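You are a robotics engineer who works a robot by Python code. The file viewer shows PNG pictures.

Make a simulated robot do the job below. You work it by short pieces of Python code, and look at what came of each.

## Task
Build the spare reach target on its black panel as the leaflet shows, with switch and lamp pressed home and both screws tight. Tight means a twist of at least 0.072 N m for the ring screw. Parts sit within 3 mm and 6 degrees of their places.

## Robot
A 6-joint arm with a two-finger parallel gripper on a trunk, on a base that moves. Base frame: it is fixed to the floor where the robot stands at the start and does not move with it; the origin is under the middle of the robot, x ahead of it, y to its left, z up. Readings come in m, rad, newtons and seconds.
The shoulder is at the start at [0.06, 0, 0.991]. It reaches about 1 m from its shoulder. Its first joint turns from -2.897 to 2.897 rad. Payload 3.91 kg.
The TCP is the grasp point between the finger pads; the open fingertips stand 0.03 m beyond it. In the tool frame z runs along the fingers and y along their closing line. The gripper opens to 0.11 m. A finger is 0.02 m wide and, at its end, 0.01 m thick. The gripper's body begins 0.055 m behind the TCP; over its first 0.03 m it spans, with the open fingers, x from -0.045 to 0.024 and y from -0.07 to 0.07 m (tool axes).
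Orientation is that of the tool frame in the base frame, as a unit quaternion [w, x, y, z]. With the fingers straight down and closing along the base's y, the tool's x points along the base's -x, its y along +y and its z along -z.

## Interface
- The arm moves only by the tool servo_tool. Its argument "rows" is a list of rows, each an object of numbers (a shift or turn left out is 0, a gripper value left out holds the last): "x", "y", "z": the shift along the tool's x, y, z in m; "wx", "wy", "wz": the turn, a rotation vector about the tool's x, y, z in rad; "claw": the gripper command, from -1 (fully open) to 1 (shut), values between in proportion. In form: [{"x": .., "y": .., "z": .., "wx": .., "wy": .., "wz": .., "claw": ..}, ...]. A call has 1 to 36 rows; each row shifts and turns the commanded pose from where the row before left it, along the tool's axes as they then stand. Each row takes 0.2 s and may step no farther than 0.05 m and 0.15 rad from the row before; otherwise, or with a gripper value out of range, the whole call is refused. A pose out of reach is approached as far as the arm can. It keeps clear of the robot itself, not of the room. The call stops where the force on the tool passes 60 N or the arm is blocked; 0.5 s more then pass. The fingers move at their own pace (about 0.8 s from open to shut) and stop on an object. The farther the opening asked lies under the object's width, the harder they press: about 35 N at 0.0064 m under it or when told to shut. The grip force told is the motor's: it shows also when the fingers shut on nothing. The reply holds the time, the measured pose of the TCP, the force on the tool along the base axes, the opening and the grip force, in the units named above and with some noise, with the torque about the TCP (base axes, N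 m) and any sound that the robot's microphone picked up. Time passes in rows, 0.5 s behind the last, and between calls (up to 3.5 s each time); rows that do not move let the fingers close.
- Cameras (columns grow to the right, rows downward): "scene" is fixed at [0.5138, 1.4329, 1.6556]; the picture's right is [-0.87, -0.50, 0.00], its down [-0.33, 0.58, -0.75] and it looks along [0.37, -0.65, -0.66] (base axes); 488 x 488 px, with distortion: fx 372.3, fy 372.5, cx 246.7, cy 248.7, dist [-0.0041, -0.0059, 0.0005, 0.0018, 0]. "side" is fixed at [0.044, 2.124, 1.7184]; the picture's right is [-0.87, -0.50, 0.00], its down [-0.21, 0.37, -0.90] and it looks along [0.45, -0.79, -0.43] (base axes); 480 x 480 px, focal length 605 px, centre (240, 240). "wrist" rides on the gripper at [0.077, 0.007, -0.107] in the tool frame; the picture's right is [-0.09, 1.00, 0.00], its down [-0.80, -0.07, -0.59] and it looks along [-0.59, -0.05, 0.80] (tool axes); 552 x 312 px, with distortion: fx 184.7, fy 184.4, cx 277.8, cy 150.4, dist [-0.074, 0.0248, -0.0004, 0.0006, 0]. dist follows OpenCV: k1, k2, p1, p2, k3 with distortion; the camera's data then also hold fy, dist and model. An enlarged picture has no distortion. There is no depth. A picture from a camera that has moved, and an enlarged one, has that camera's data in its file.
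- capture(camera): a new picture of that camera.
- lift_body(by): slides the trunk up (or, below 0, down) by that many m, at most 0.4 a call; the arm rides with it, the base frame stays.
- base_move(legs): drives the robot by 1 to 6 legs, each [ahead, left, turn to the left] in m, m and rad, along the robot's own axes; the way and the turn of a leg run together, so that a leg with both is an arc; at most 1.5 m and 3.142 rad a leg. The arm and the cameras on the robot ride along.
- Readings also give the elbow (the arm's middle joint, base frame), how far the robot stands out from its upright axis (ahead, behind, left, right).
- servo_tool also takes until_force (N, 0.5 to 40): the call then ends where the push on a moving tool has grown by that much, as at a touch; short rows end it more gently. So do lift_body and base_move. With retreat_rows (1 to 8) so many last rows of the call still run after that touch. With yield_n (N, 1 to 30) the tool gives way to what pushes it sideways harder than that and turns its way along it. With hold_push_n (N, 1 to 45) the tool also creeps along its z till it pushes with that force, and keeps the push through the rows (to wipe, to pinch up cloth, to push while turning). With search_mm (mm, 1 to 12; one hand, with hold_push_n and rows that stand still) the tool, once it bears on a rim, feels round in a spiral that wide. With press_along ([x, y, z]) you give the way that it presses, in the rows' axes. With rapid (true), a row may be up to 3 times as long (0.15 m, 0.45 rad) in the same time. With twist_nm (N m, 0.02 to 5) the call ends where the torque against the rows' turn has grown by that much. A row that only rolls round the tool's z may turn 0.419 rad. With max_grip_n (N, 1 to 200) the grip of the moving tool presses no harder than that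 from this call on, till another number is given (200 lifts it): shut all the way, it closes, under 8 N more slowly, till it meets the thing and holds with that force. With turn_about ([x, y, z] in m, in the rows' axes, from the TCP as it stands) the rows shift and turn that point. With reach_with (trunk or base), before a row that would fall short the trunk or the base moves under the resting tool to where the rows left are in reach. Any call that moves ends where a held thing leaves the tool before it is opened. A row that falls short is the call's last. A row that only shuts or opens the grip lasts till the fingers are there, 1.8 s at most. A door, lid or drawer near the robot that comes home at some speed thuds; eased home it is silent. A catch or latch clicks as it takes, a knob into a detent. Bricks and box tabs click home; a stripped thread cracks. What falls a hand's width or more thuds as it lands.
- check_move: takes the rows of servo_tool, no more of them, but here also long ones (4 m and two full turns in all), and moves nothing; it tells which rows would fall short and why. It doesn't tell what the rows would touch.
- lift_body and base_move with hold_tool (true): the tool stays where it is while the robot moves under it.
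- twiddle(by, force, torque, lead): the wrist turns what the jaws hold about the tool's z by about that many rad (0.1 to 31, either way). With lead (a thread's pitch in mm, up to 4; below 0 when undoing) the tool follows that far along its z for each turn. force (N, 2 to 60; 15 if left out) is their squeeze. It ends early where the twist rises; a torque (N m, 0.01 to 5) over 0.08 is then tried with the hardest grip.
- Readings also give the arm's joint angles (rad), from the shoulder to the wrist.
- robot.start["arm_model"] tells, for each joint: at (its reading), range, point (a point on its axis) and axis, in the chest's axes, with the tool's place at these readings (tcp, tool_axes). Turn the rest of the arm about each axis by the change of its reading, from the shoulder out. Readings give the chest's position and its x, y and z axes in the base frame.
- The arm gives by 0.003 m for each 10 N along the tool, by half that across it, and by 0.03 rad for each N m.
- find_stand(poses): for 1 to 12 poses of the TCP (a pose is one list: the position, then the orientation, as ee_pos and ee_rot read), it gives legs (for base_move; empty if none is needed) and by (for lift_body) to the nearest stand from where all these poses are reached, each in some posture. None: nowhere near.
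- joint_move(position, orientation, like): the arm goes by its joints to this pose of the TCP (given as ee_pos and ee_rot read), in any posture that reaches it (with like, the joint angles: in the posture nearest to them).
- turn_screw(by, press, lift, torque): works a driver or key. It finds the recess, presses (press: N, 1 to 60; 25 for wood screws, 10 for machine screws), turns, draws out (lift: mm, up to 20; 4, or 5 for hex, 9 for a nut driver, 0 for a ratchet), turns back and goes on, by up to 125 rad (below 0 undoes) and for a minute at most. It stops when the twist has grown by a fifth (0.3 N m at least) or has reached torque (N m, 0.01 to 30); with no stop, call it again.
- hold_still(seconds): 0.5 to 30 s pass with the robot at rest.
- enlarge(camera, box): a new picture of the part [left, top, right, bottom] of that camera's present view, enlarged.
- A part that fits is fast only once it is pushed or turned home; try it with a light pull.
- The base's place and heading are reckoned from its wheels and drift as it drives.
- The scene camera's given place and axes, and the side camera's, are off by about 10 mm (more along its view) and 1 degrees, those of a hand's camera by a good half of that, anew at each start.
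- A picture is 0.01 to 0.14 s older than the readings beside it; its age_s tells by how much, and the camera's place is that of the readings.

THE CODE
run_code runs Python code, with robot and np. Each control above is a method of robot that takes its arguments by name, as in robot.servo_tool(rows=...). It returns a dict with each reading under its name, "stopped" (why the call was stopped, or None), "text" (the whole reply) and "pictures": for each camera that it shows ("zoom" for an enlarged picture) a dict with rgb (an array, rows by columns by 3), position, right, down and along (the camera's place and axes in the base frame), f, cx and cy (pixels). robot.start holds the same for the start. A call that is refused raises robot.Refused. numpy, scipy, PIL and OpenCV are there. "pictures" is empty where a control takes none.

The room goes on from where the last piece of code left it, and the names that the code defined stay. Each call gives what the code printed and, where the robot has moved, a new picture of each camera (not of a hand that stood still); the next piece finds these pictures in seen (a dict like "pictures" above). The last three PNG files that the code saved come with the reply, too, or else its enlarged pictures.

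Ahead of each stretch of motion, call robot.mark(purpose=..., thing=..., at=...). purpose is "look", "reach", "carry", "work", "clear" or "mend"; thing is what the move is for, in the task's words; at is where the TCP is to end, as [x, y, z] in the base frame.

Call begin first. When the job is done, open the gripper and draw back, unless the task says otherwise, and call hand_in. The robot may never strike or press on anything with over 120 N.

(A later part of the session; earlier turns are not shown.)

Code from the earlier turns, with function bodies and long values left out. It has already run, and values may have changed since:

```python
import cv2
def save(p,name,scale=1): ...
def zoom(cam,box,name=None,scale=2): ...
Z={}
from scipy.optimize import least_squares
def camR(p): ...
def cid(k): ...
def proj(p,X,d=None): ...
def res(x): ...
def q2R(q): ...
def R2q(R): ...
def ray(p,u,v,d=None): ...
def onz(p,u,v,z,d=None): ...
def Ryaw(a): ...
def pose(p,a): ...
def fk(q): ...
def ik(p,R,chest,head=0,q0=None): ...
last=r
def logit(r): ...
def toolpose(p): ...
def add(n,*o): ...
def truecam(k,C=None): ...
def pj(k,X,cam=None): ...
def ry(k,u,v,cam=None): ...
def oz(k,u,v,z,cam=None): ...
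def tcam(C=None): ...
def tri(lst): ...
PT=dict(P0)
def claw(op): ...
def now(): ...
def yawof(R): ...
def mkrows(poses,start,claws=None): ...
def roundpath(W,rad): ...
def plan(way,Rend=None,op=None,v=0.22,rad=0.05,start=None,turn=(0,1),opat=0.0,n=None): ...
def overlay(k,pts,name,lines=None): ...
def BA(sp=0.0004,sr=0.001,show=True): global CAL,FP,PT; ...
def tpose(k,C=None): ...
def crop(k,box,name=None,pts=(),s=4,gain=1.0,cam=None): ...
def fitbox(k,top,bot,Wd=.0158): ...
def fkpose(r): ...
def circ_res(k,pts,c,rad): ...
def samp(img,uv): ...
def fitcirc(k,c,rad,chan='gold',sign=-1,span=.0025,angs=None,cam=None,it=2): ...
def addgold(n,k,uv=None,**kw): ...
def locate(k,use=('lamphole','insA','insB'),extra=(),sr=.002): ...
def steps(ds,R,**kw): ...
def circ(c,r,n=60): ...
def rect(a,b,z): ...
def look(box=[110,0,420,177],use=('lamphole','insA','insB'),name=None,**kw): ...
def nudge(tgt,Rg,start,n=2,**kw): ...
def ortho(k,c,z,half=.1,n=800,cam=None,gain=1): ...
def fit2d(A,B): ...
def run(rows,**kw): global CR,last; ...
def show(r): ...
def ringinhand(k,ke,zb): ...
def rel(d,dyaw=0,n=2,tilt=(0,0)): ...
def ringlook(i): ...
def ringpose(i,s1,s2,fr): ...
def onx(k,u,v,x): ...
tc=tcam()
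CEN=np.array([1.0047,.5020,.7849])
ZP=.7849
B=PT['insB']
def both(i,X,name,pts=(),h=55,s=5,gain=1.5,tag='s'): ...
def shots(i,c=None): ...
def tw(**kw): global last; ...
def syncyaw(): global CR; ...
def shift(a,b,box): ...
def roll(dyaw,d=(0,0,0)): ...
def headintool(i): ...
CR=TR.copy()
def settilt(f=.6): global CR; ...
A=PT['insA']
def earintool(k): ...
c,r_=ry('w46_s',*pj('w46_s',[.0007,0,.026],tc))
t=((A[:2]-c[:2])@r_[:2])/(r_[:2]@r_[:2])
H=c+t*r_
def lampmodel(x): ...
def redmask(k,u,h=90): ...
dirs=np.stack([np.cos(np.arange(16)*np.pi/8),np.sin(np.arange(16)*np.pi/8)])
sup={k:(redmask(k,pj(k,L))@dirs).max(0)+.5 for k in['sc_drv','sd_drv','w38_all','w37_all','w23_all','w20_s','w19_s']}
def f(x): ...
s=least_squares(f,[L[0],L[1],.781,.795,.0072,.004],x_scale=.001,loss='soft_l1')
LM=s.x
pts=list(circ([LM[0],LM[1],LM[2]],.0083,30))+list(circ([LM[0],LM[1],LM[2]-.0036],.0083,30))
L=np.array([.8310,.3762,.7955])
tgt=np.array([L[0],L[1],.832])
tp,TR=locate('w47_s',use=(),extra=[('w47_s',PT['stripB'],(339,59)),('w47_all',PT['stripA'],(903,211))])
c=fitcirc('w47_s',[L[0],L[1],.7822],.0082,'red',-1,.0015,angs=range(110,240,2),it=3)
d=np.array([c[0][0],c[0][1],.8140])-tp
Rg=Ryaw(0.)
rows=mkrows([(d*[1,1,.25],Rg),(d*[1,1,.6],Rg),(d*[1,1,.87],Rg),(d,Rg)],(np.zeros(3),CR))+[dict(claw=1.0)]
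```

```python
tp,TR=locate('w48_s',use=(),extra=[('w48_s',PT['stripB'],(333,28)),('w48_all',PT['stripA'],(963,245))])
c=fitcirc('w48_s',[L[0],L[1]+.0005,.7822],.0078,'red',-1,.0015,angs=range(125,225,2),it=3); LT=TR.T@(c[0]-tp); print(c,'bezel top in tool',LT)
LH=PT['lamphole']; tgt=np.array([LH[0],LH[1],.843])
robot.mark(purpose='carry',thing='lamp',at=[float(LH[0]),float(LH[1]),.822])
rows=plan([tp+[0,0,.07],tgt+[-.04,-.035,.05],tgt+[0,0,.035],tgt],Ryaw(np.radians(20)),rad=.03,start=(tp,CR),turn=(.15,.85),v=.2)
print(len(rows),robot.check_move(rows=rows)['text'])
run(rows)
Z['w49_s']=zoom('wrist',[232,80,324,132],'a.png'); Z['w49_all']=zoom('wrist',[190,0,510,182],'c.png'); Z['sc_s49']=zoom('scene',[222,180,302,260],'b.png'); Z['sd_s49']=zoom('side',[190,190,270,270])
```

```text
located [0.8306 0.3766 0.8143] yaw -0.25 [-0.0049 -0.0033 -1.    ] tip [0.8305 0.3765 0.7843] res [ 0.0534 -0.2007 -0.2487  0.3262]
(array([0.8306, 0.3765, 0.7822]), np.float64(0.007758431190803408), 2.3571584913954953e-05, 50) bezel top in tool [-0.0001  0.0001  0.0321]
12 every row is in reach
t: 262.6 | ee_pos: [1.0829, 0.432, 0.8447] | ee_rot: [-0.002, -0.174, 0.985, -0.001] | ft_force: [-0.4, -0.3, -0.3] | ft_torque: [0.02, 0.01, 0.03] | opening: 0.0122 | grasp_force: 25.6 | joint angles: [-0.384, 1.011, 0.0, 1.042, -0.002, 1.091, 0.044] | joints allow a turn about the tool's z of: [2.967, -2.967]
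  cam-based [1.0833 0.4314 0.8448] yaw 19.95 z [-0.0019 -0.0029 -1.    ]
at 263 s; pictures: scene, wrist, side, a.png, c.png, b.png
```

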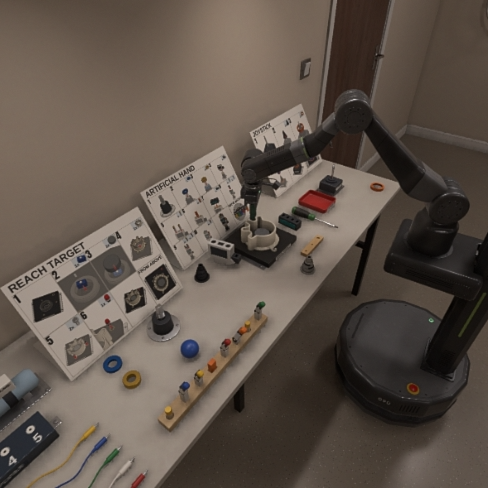

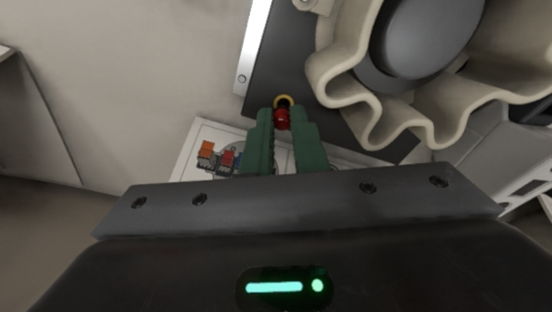

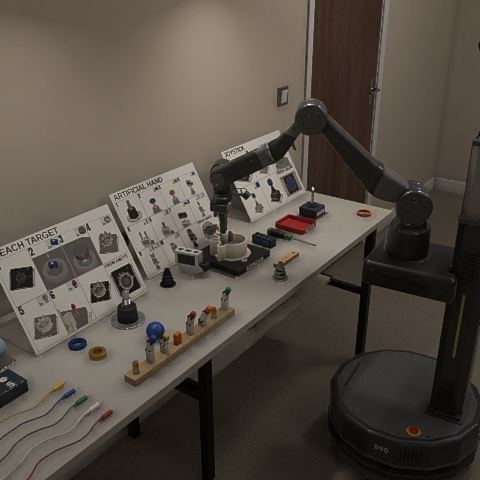

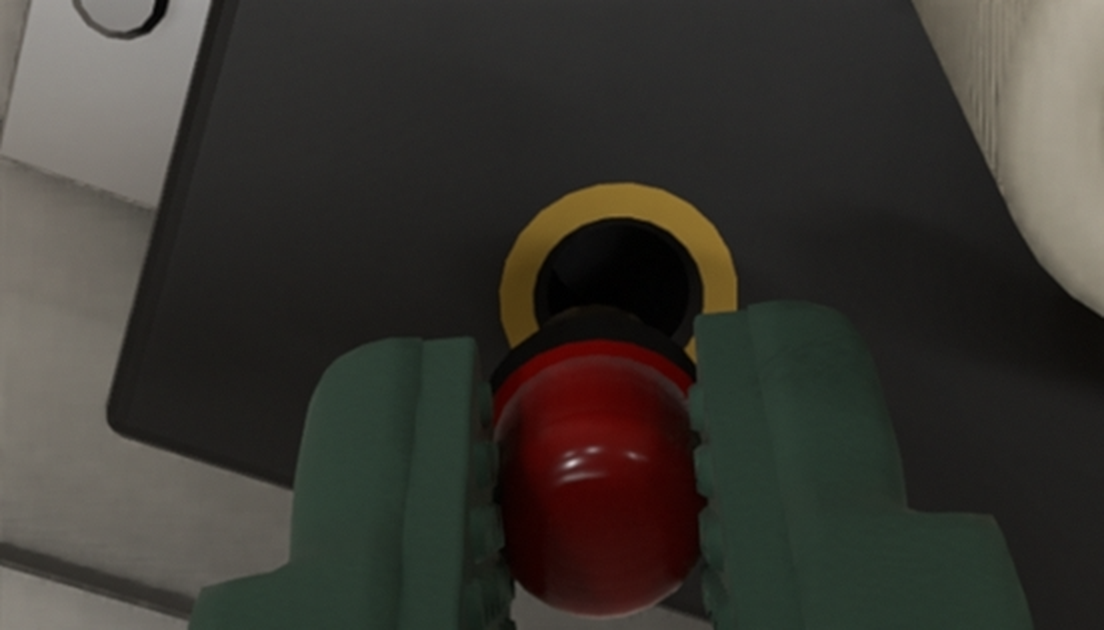

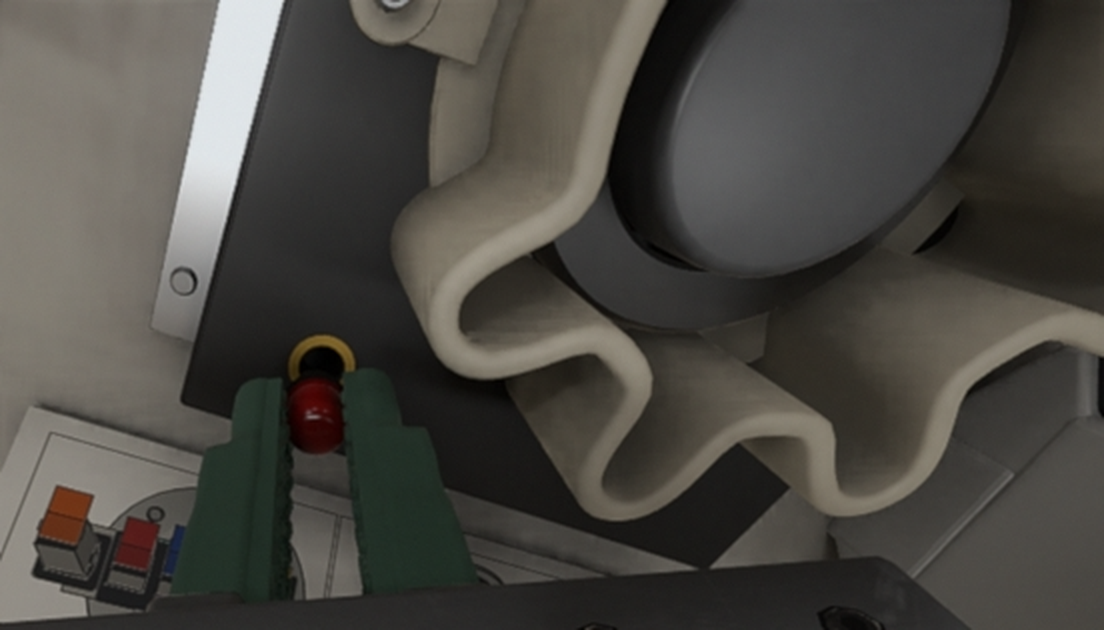

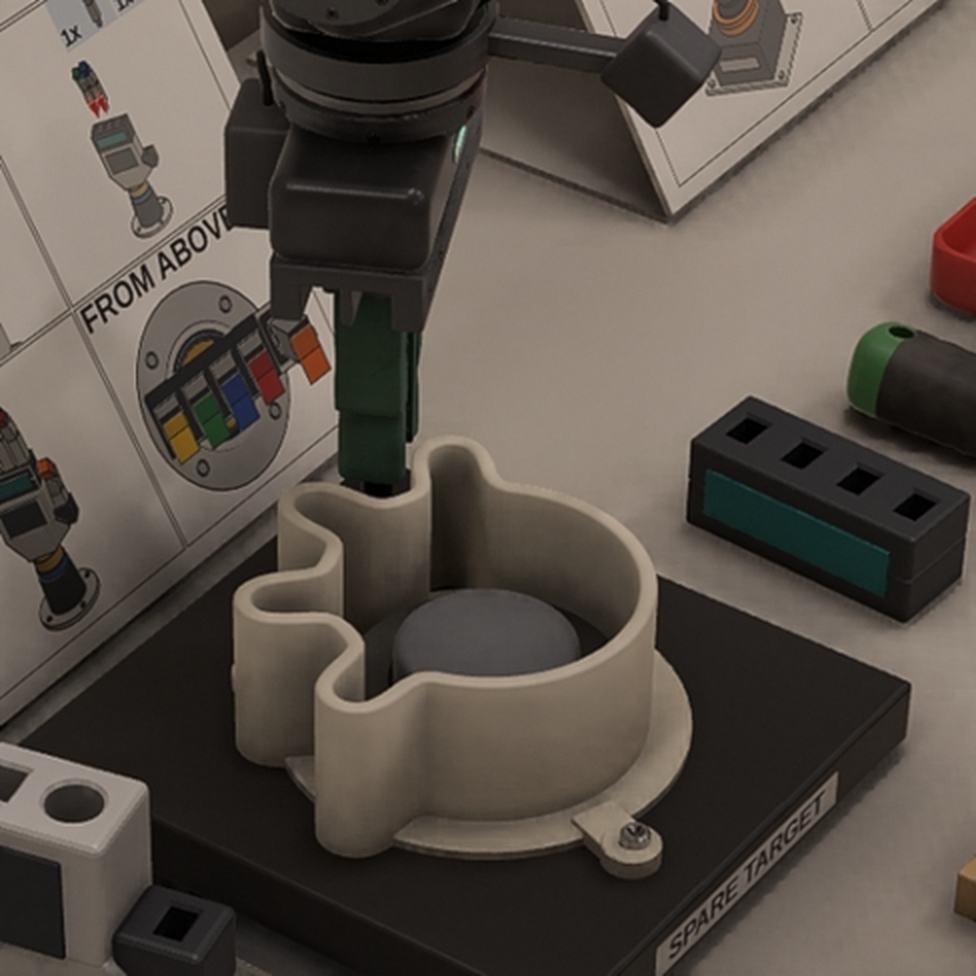

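```python
PT['boltBR']=tri([('w2_f',513,253),('w13_all',132,160),('w44_all',297,386)]); print(PT['boltBR'])
def lamploc(i,bolt=None):
    k='w%d_s'%i
    c=fitcirc(k,LH,.0091,span=.003,angs=range(105,295,3),it=3); print(c)
    cb=fitcirc('w%d_all'%i,[CEN[0],CEN[1],ZP+.016],.0436,'lum',1,.003,angs=range(-55,20,1),it=3); print(cb)
    ex_=[(k,LH,pj(k,c[0]))]+([('w%d_all'%i,PT['boltBR'],bolt)] if bolt else [])
    tp,TR=locate(k,use=(),extra=ex_); print('hole in tool',TR.T@(LH-tp)); return tp,TR
tp,TR=lamploc(49,(183,282))
print(fitcirc('w49_s',LT,.0078,'red',-1,.0015,angs=range(-50,50,2),it=3,cam=tc), 'ref radius',fitcirc('w5_all',LH,.0091)[1],fitcirc('w2_f',LH,.0091)[1])
h=TR.T@(LH-tp)
run([dict(x=float(h[0])/2,y=float(h[1])*.45,z=.005)]*2+[{}])
Z['w50_s']=zoom('wrist',[232,80,324,132],'a.png'); Z['w50_all']=zoom('wrist',[190,0,510,182],'c.png')
tp,TR=lamploc(50)
```

```text
[1.0759 0.391  0.7639]
(array([1.0838, 0.4337, 0.7849]), np.float64(0.009116007435401143), 2.143485593216355e-05, 64)
(array([1.0028, 0.5049, 0.8009]), np.float64(0.047652963634208755), 0.00038730277468193575, 75)
located [1.0825 0.4313 0.845 ] yaw 19.88 [-0.0026 -0.0025 -1.    ] tip [1.0825 0.4313 0.815 ] res [-0.1141  0.3366  0.4575 -1.3576]
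hole in tool [-0.0015  0.0021  0.0601]
(array([-0.0002,  0.    ,  0.0321]), np.float64(0.007940489412936489), 1.0992268473629212e-05, 50) ref radius 0.009135061390724621 0.009100567033475386
t: 263.4 | ee_pos: [1.083, 0.4346, 0.8343] | ee_rot: [-0.002, -0.174, 0.985, -0.001] | ft_force: [-0.6, -0.8, 0.1] | ft_torque: [0.0, -0.02, 0.04] | opening: 0.0122 | grasp_force: 25.4 | joint angles: [-0.387, 1.028, 0.0, 1.038, -0.002, 1.077, 0.047] | joints allow a turn about the tool's z of: [2.967, -2.967]
  cam-based [1.0828 0.4345 0.8346] yaw 20.02 z [-0.0048 -0.0028 -1.    ]
(array([1.0825, 0.4339, 0.7849]), np.float64(0.00907309699247539), 2.043925386248282e-05, 64)
(array([0.9861, 0.5094, 0.8009]), np.float64(0.06372407859999962), 0.0004198306559264897, 75)
located [1.0834 0.4342 0.8348] yaw 20.02 [-0.0047 -0.0028 -1.    ] tip [1.0833 0.4341 0.8048] res [-0.0203  0.0269]
hole in tool [ 0.0002 -0.0004  0.0499]
at 263 s; pictures: scene, wrist, side, a.png, c.png
```

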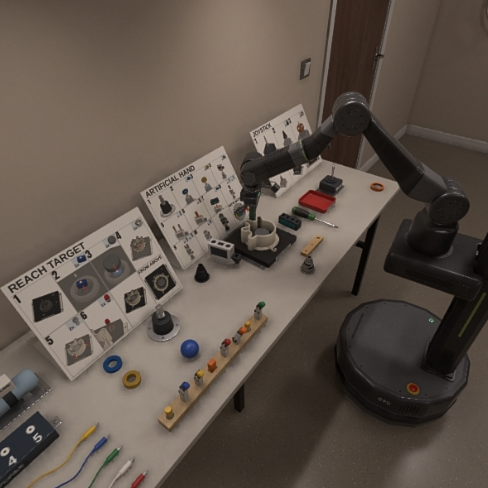

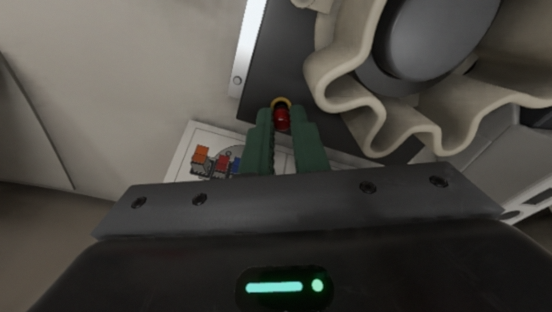

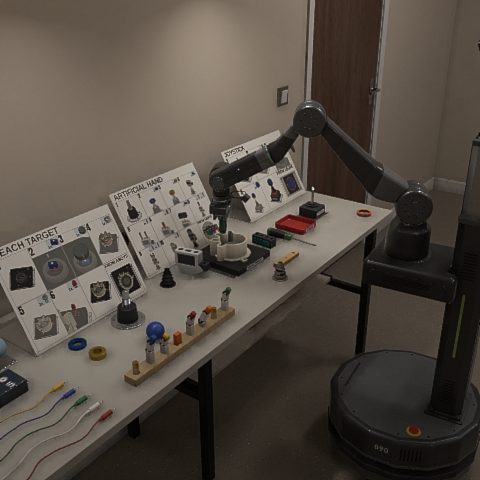

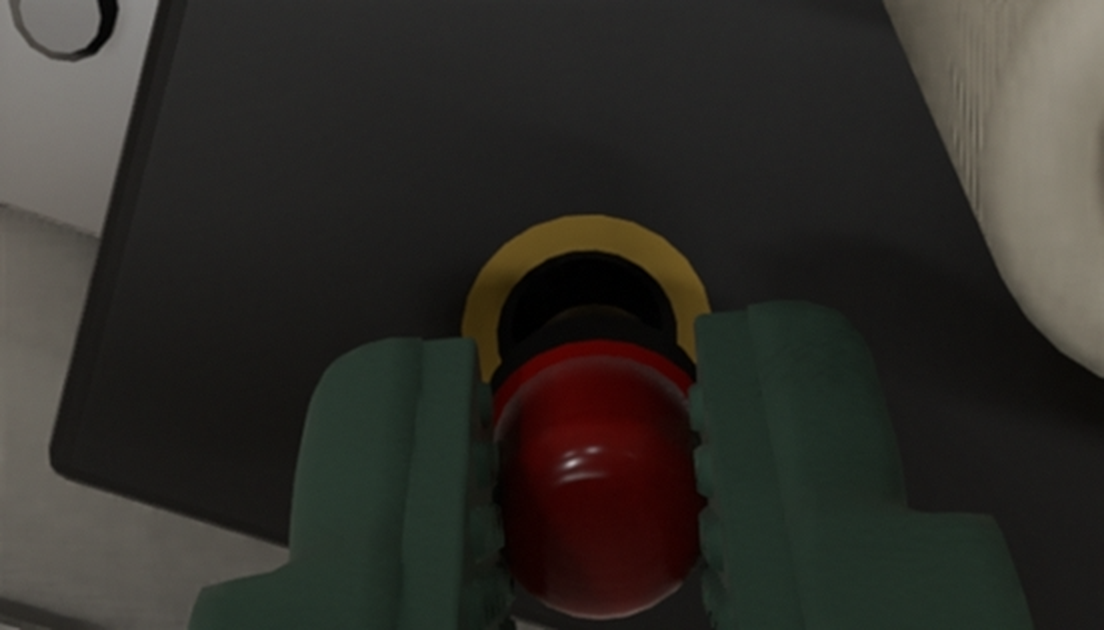

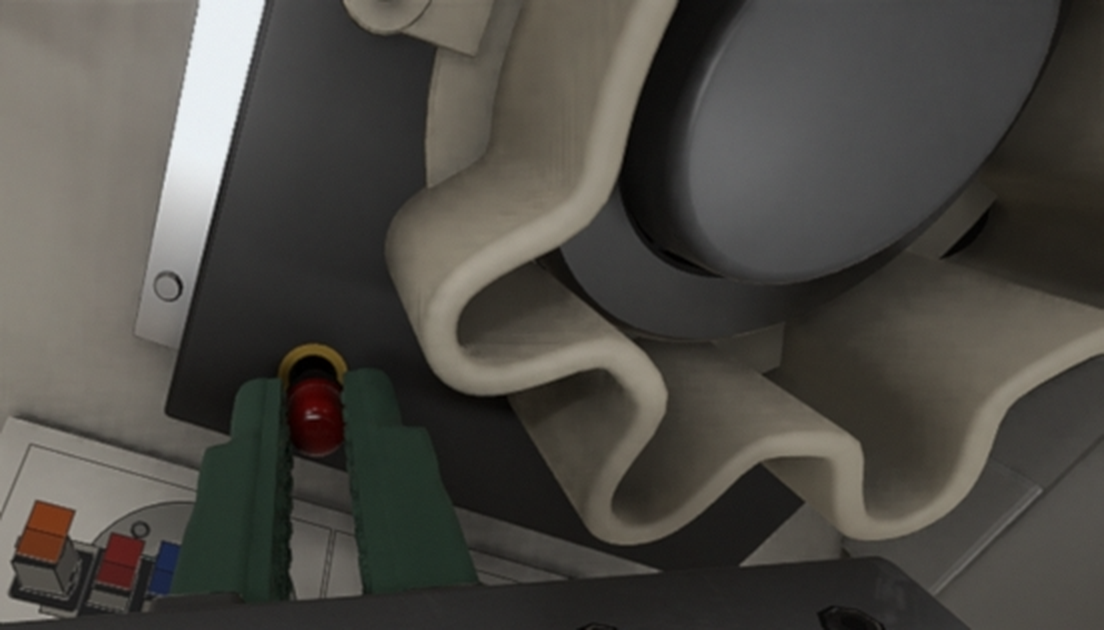

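```python
robot.mark(purpose='work',thing='lamp',at=[float(LH[0]),float(LH[1]),.821])
run([dict(x=.0004,y=-.0004,z=.002)]+[dict(z=.002)]*5+[dict(z=.0015)]*6,until_force=9)
Z['w51_s']=zoom('wrist',[232,85,324,137],'a.png'); Z['w51_all']=zoom('wrist',[190,0,510,182],'c.png')
```

```text
t: 265.5 | ee_pos: [1.085, 0.4334, 0.8249] | ee_rot: [-0.003, -0.174, 0.985, -0.001] | ft_force: [-0.8, -0.4, -1.5] | ft_torque: [-0.01, 0.0, -0.02] | opening: 0.0125 | grasp_force: 25.6 | joint angles: [-0.387, 1.042, 0.0, 1.04, -0.002, 1.063, 0.047] | joints allow a turn about the tool's z of: [2.967, -2.967] | stopped in row 8: the force on the tool changed by as much as was asked; the commanded pose now lies on the row's line, as far along as the tool got
  cam-based [1.0829 0.4337 0.8249] yaw 20.01 z [-0.0057 -0.0023 -1.    ]
at 266 s; pictures: scene, wrist, side, a.png, c.png
```

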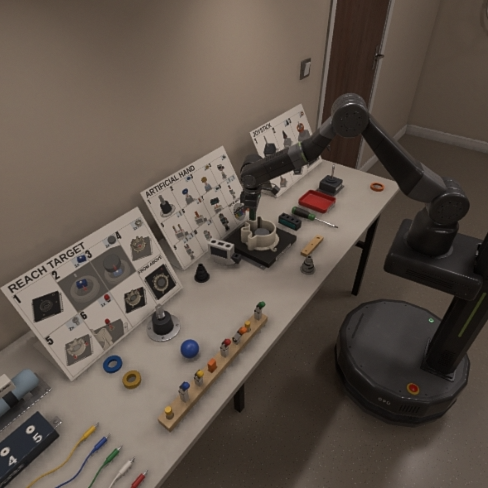

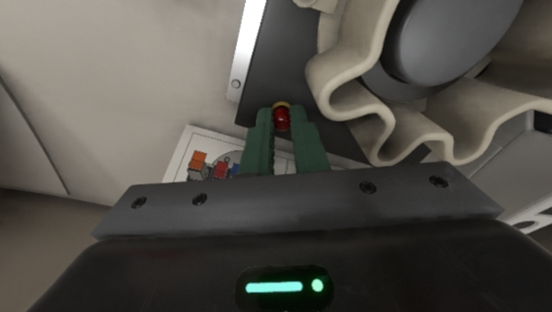

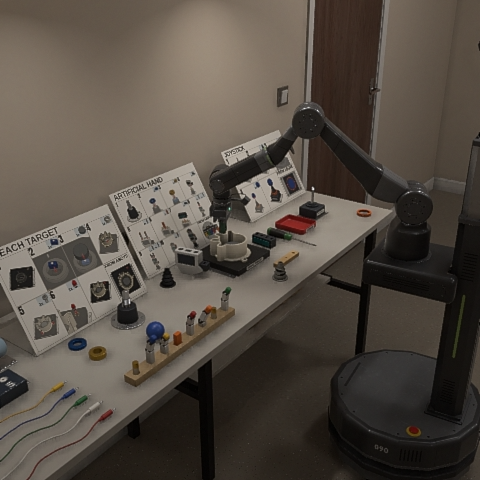

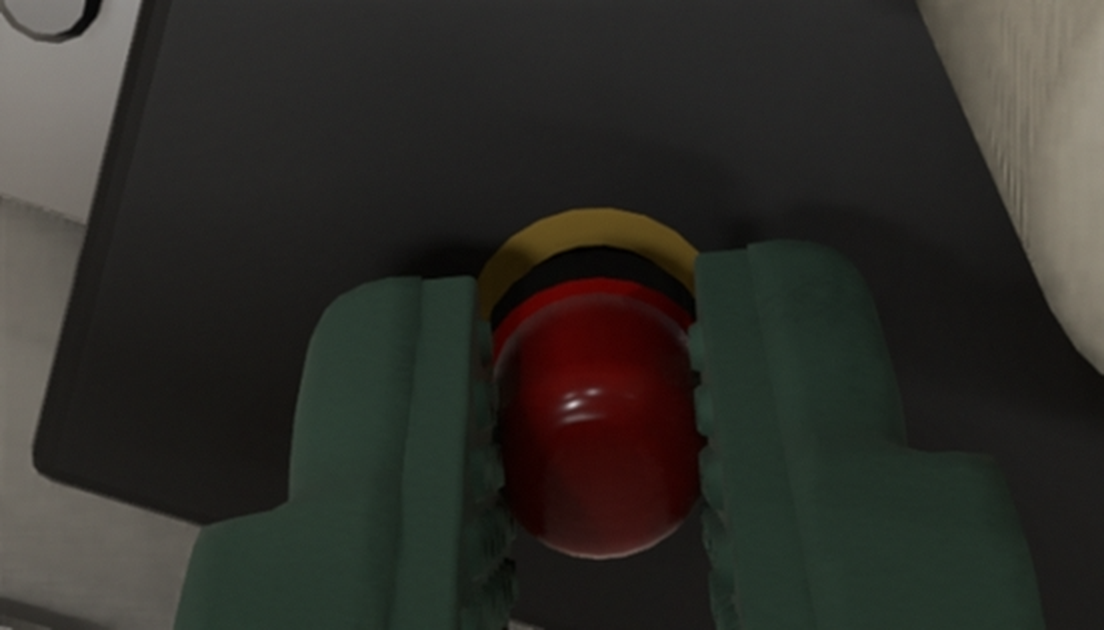

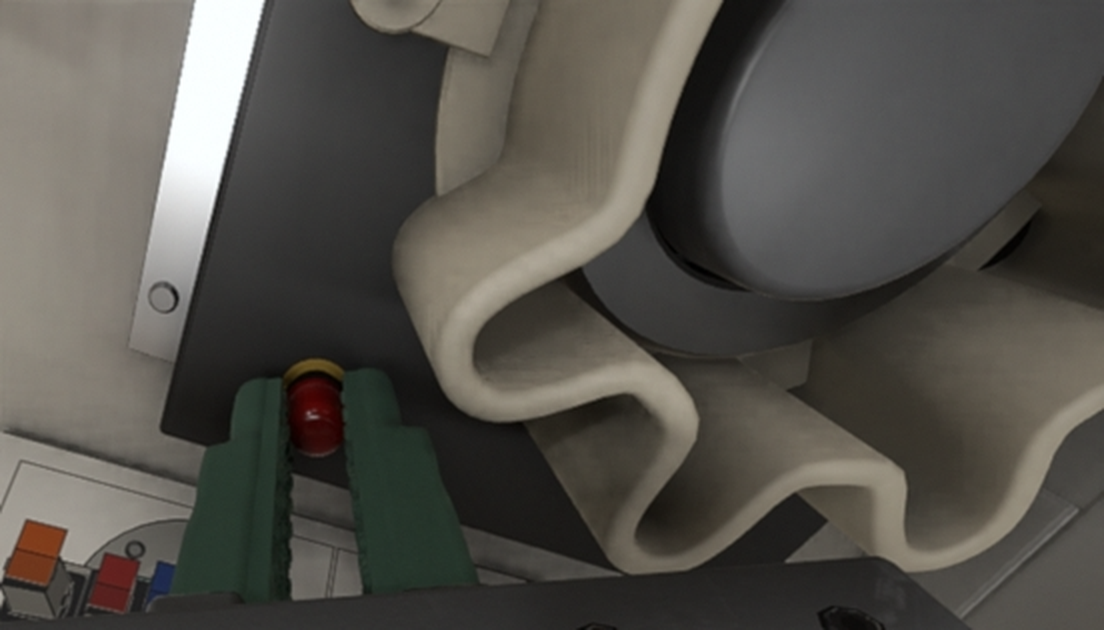

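```python
tp,TR=locate('w51_s',use=(),extra=[('w51_s',LH,pj('w51_s',fitcirc('w51_s',LH,.0091,span=.002,angs=range(150,260,2),it=3)[0])),('w51_all',PT['boltBR'],(162,297))]); print('hole in tool',TR.T@(LH-tp))
run([dict(x=.0001,z=.001)]*9,until_force=20)
Z['w52_s']=zoom('wrist',[232,85,324,137],'a.png'); Z['w52_all']=zoom('wrist',[190,0,510,182],'c.png')
```

```text
located [1.0836 0.4338 0.825 ] yaw 19.98 [-0.0058 -0.002  -1.    ] tip [1.0834 0.4337 0.795 ] res [-0.1211  0.144   0.4385 -0.4423]
hole in tool [0.0002 0.0001 0.0401]
t: 267.6 | ee_pos: [1.0835, 0.4333, 0.8225] | ee_rot: [-0.001, -0.174, 0.985, -0.001] | ft_force: [-2.6, -1.9, 12.8] | ft_torque: [0.0, 0.06, 0.01] | opening: 0.012 | grasp_force: 25.8 | joint angles: [-0.387, 1.047, 0.0, 1.042, -0.002, 1.052, 0.047] | joints allow a turn about the tool's z of: [2.967, -2.967] | heard: snap
  cam-based [1.083  0.435  0.8221] yaw 20.01 z [-0.0014 -0.0026 -1.    ]
at 268 s; pictures: scene, wrist, side, a.png, c.png
```

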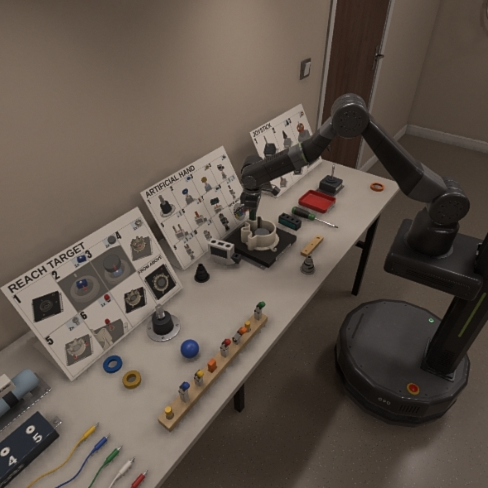

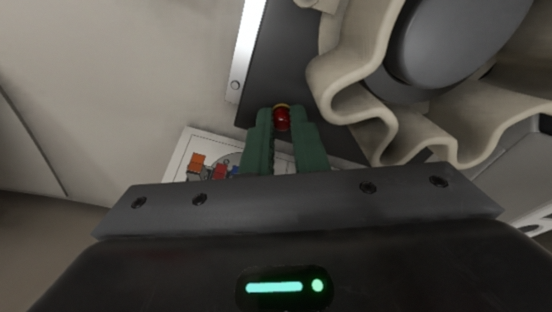

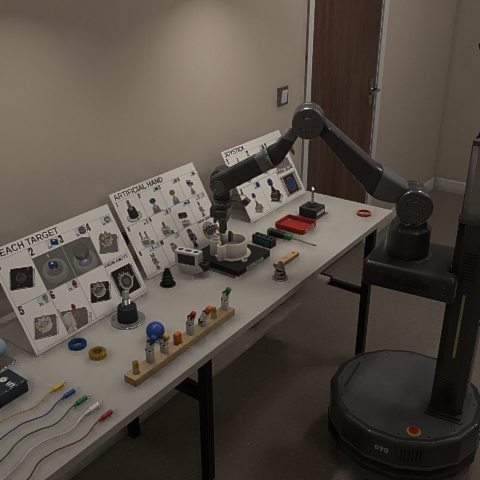

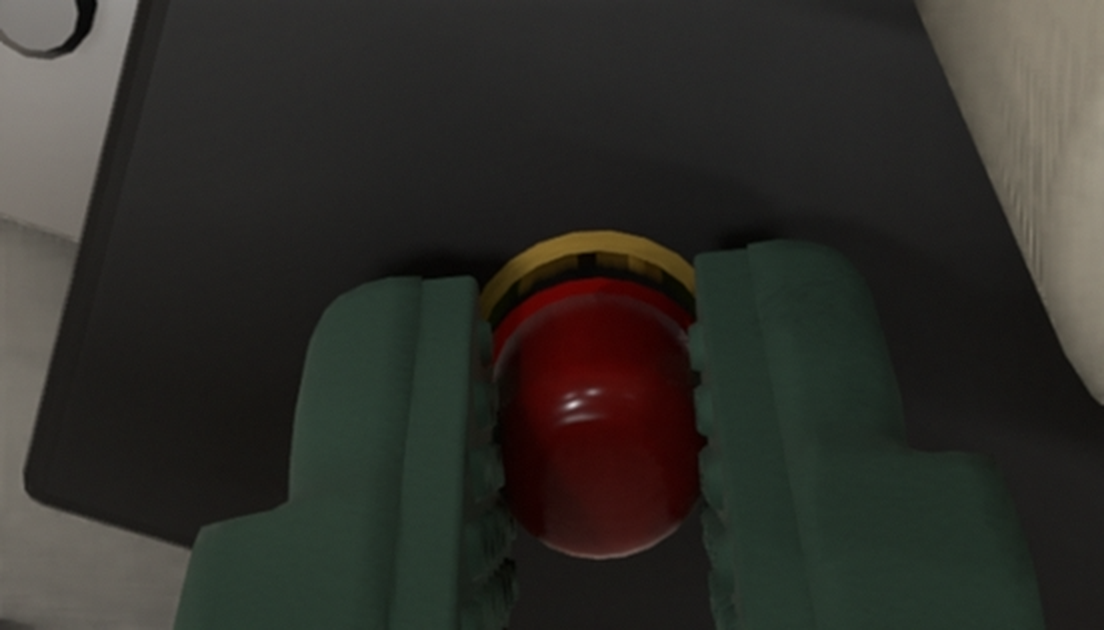

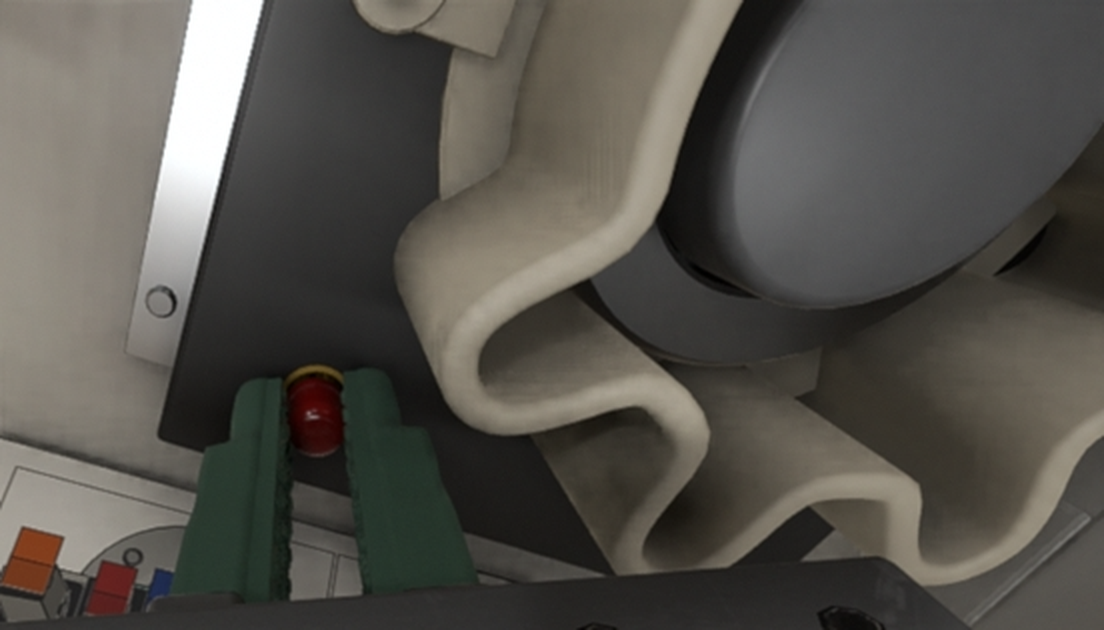

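```python
run([dict(x=-.0002,y=-.0001,z=-.0026)]*2+[{},{},{}])
if last['mean force'][2]>-1.8:
    run([dict(z=-float(min(.0016,.00033*(3+last['mean force'][2])))),{},{},{}])
Z['w53_s']=zoom('wrist',[232,85,324,137],'a.png')
```

```text
t: 268.7 | ee_pos: [1.0836, 0.4334, 0.8225] | ee_rot: [-0.002, -0.174, 0.985, -0.001] | ft_force: [0.1, -1.0, 2.4] | mean force: [-0.68, -0.81, 2.28] | ft_torque: [-0.02, -0.01, -0.04] | opening: 0.0123 | grasp_force: 25.6 | joint angles: [-0.387, 1.045, 0.0, 1.044, -0.002, 1.054, 0.047] | joints allow a turn about the tool's z of: [2.967, -2.967]
  cam-based [1.083  0.4351 0.8222] yaw 20.00 z [-0.0032 -0.0035 -1.    ]
t: 269.6 | ee_pos: [1.0836, 0.4334, 0.8225] | ee_rot: [-0.002, -0.174, 0.985, -0.001] | ft_force: [1.3, -0.7, -3.0] | mean force: [0.3, -0.57, -2.41] | ft_torque: [0.03, -0.04, -0.01] | opening: 0.0123 | grasp_force: 25.7 | joint angles: [-0.387, 1.045, 0.0, 1.045, -0.002, 1.052, 0.047] | joints allow a turn about the tool's z of: [2.967, -2.967]
  cam-based [1.083  0.435  0.8222] yaw 19.98 z [-0.0031 -0.0038 -1.    ]
at 270 s; pictures: scene, wrist, side, a.png
```

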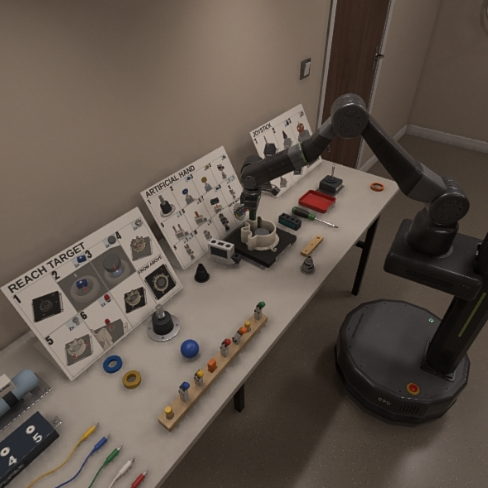

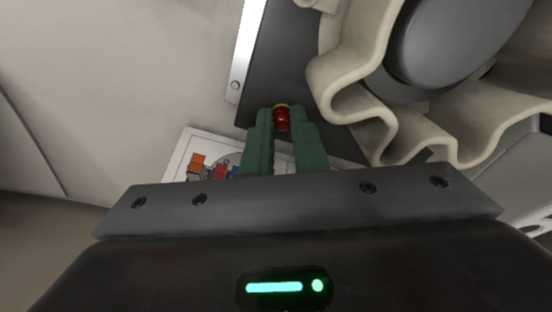

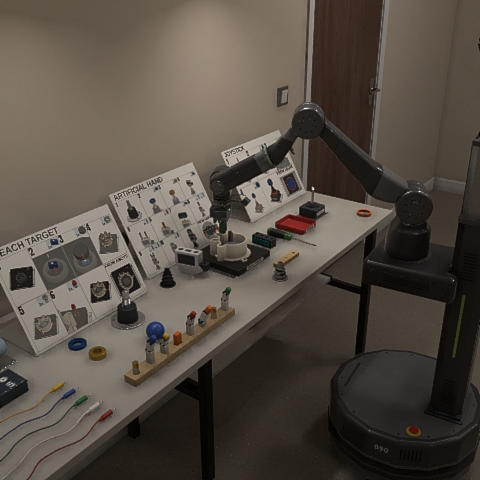

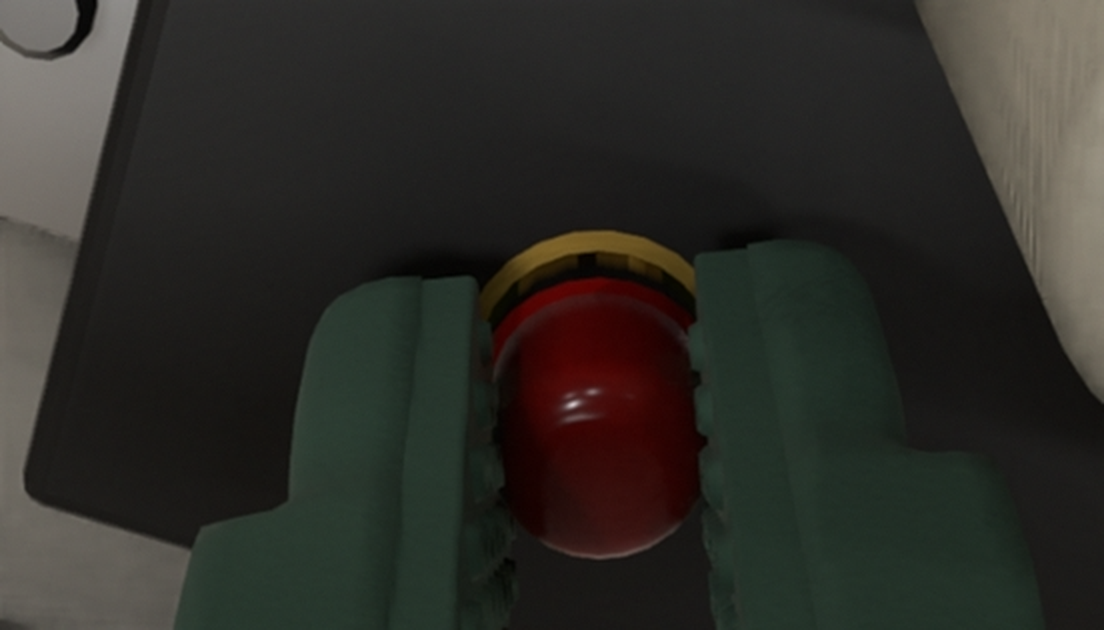

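```python
tp=np.array([1.0833,.4338,.8223]); tgt=np.array([.96,.45,1.02])
robot.mark(purpose='clear',thing='lamp',at=tgt.tolist())
rows=[dict(z=.0007,claw=claw(.022))]+plan([tp+[0,0,.11],tgt],Ryaw(np.radians(20)),op=.11,opat=.4,rad=.05,start=(tp,CR),v=.2)
rows.insert(1,dict(claw=claw(.022))); rows.insert(2,{})
run(rows,max_grip_n=200)
Z['w54']=zoom('wrist',[195,15,400,132],'a.png'); Z['sc_end']=zoom('scene',[225,200,305,280],'b.png')
e=robot.capture(camera='scene')['pictures']['scene']['rgb']; save(np.hstack([robot.start['pictures']['scene']['rgb'][90:,:420],e[90:,:420]]),'c.png',1.6)
```

```text
t: 272.8 | ee_pos: [0.9615, 0.4505, 1.0203] | ee_rot: [0.0, -0.173, 0.985, -0.002] | ft_force: [-1.0, 0.1, 0.2] | ft_torque: [0.0, 0.02, 0.02] | opening: 0.1098 | grasp_force: 0.0 | joint angles: [-0.508, 0.581, 0.0, 1.286, -0.003, 1.276, 0.168] | joints allow a turn about the tool's z of: [2.793, -3.142]
  cam-based [0.9597 0.4513 1.0198] yaw 19.94 z [ 0.0002 -0.0037 -1.    ]
at 273 s; pictures: scene, wrist, side, a.png, b.png, c.png
```

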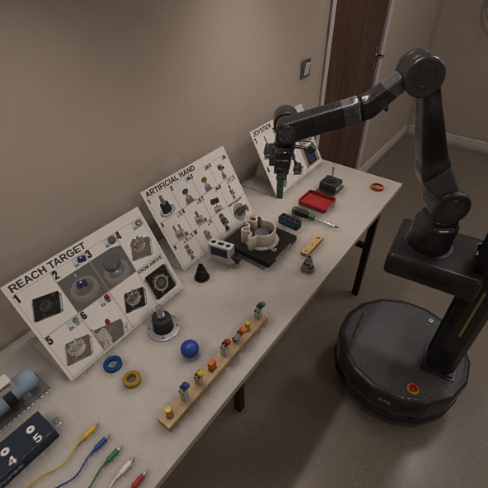

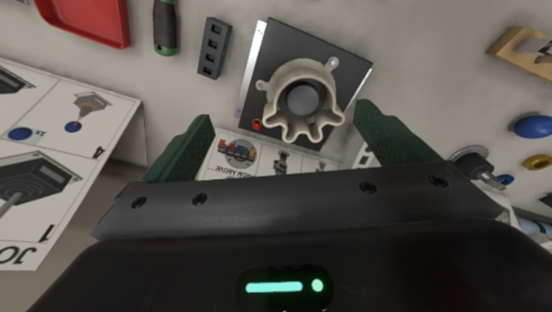

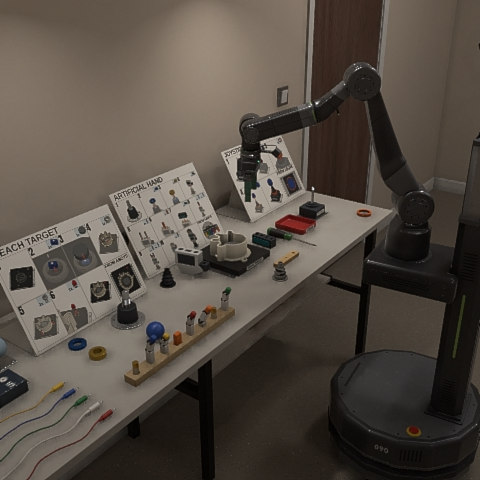

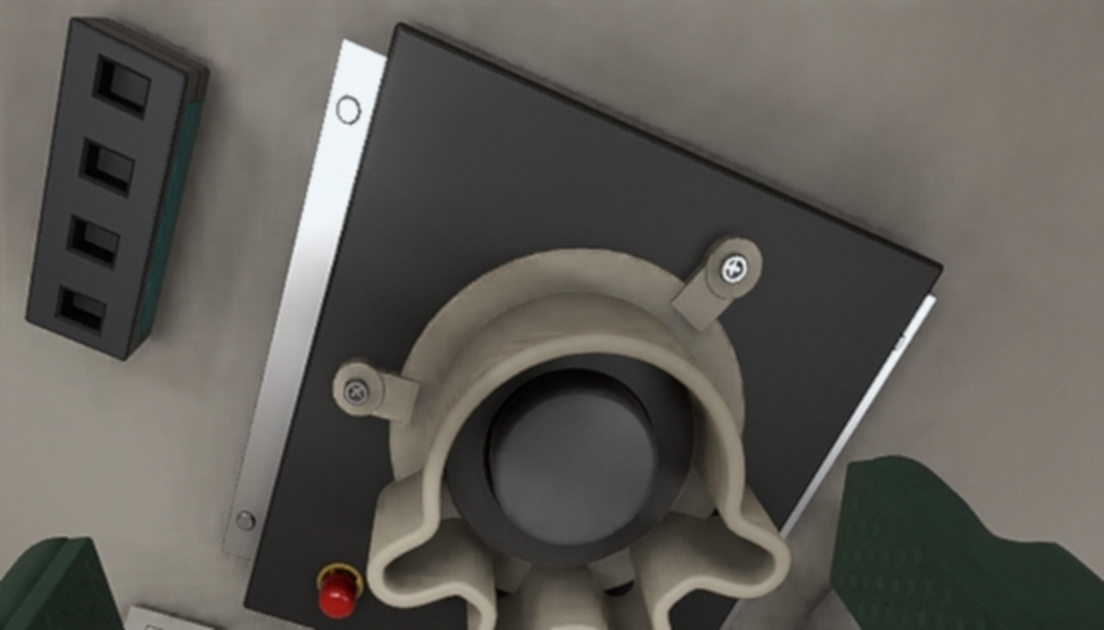

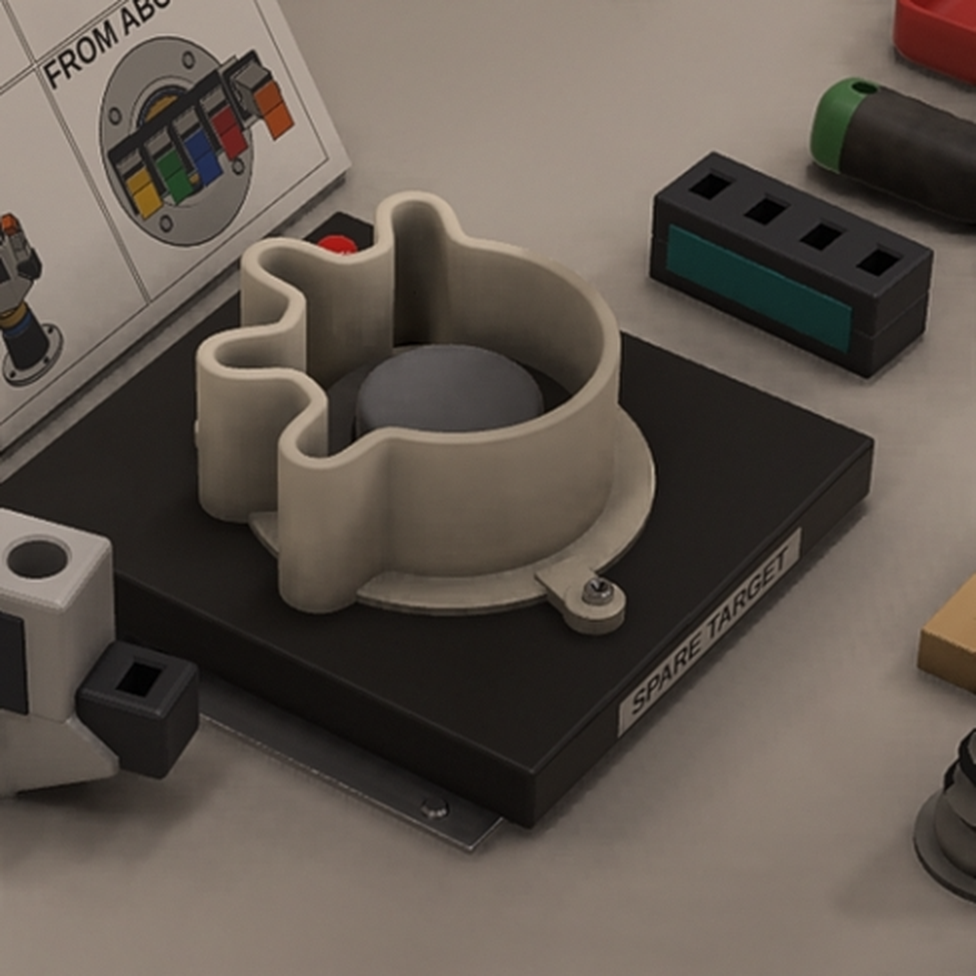

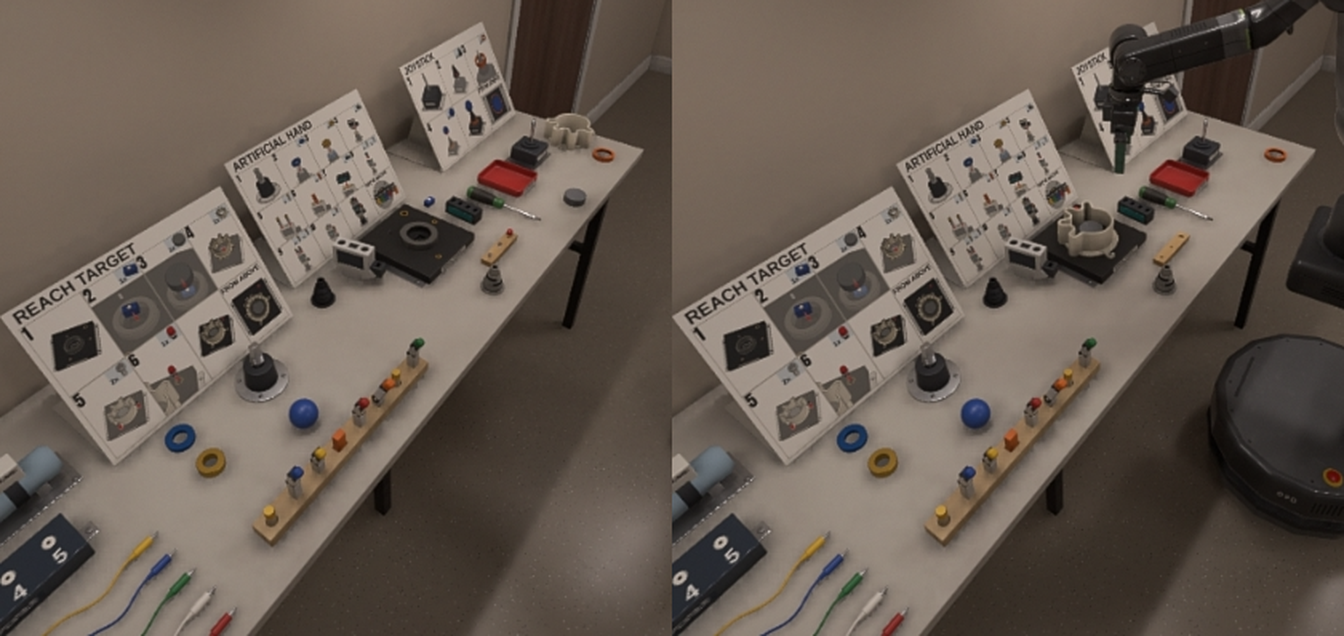

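```python
Z['w54_a']=Z['w54']
tp,TR=locate('w54_a',use=(),extra=[('w54_a',PT['pFR'],(398,23)),('w54_a',PT['pFL'],(944,267)),('w54_a',B+[0,0,.0106],(735,269)),('w54_a',A+[0,0,.0106],(356,392))])
c=fitcirc('w54_a',CEN+[0,0,.003],.063,'lum',-1,.003,angs=list(range(110,140,2))+list(range(168,255,2)),it=3); print('ring',c[0]-CEN,c[1])
c=fitcirc('w54_a',[CEN[0],CEN[1],.8148],.0272,'lum',-1,.003,angs=range(-60,110,2),it=3); print('button',c[0]-CEN,c[1])
for z in(.813,.8145,.816): print(z,pj('sc_end',circ([CEN[0],CEN[1],z],.027))[:,1].min())
```

```text
located [0.9608 0.4507 1.0192] yaw 19.96 [ 0.0015 -0.0048 -1.    ] tip [0.9609 0.4505 0.9892] res [ 0.1648  0.331  -0.4222 -0.2233  0.2765 -0.1117 -0.2624  0.0395]
ring [0.0007 0.0005 0.003 ] 0.06353292383042923
button [-0.0001  0.0009  0.0299] 0.027667001495622234
0.813 350.75997046296175
0.8145 346.84774221042767
0.816 342.93001264886095
at 273 s; pictures: none, as the robot has not moved
```

Request:
hand_in()

```text
Handed in.
```

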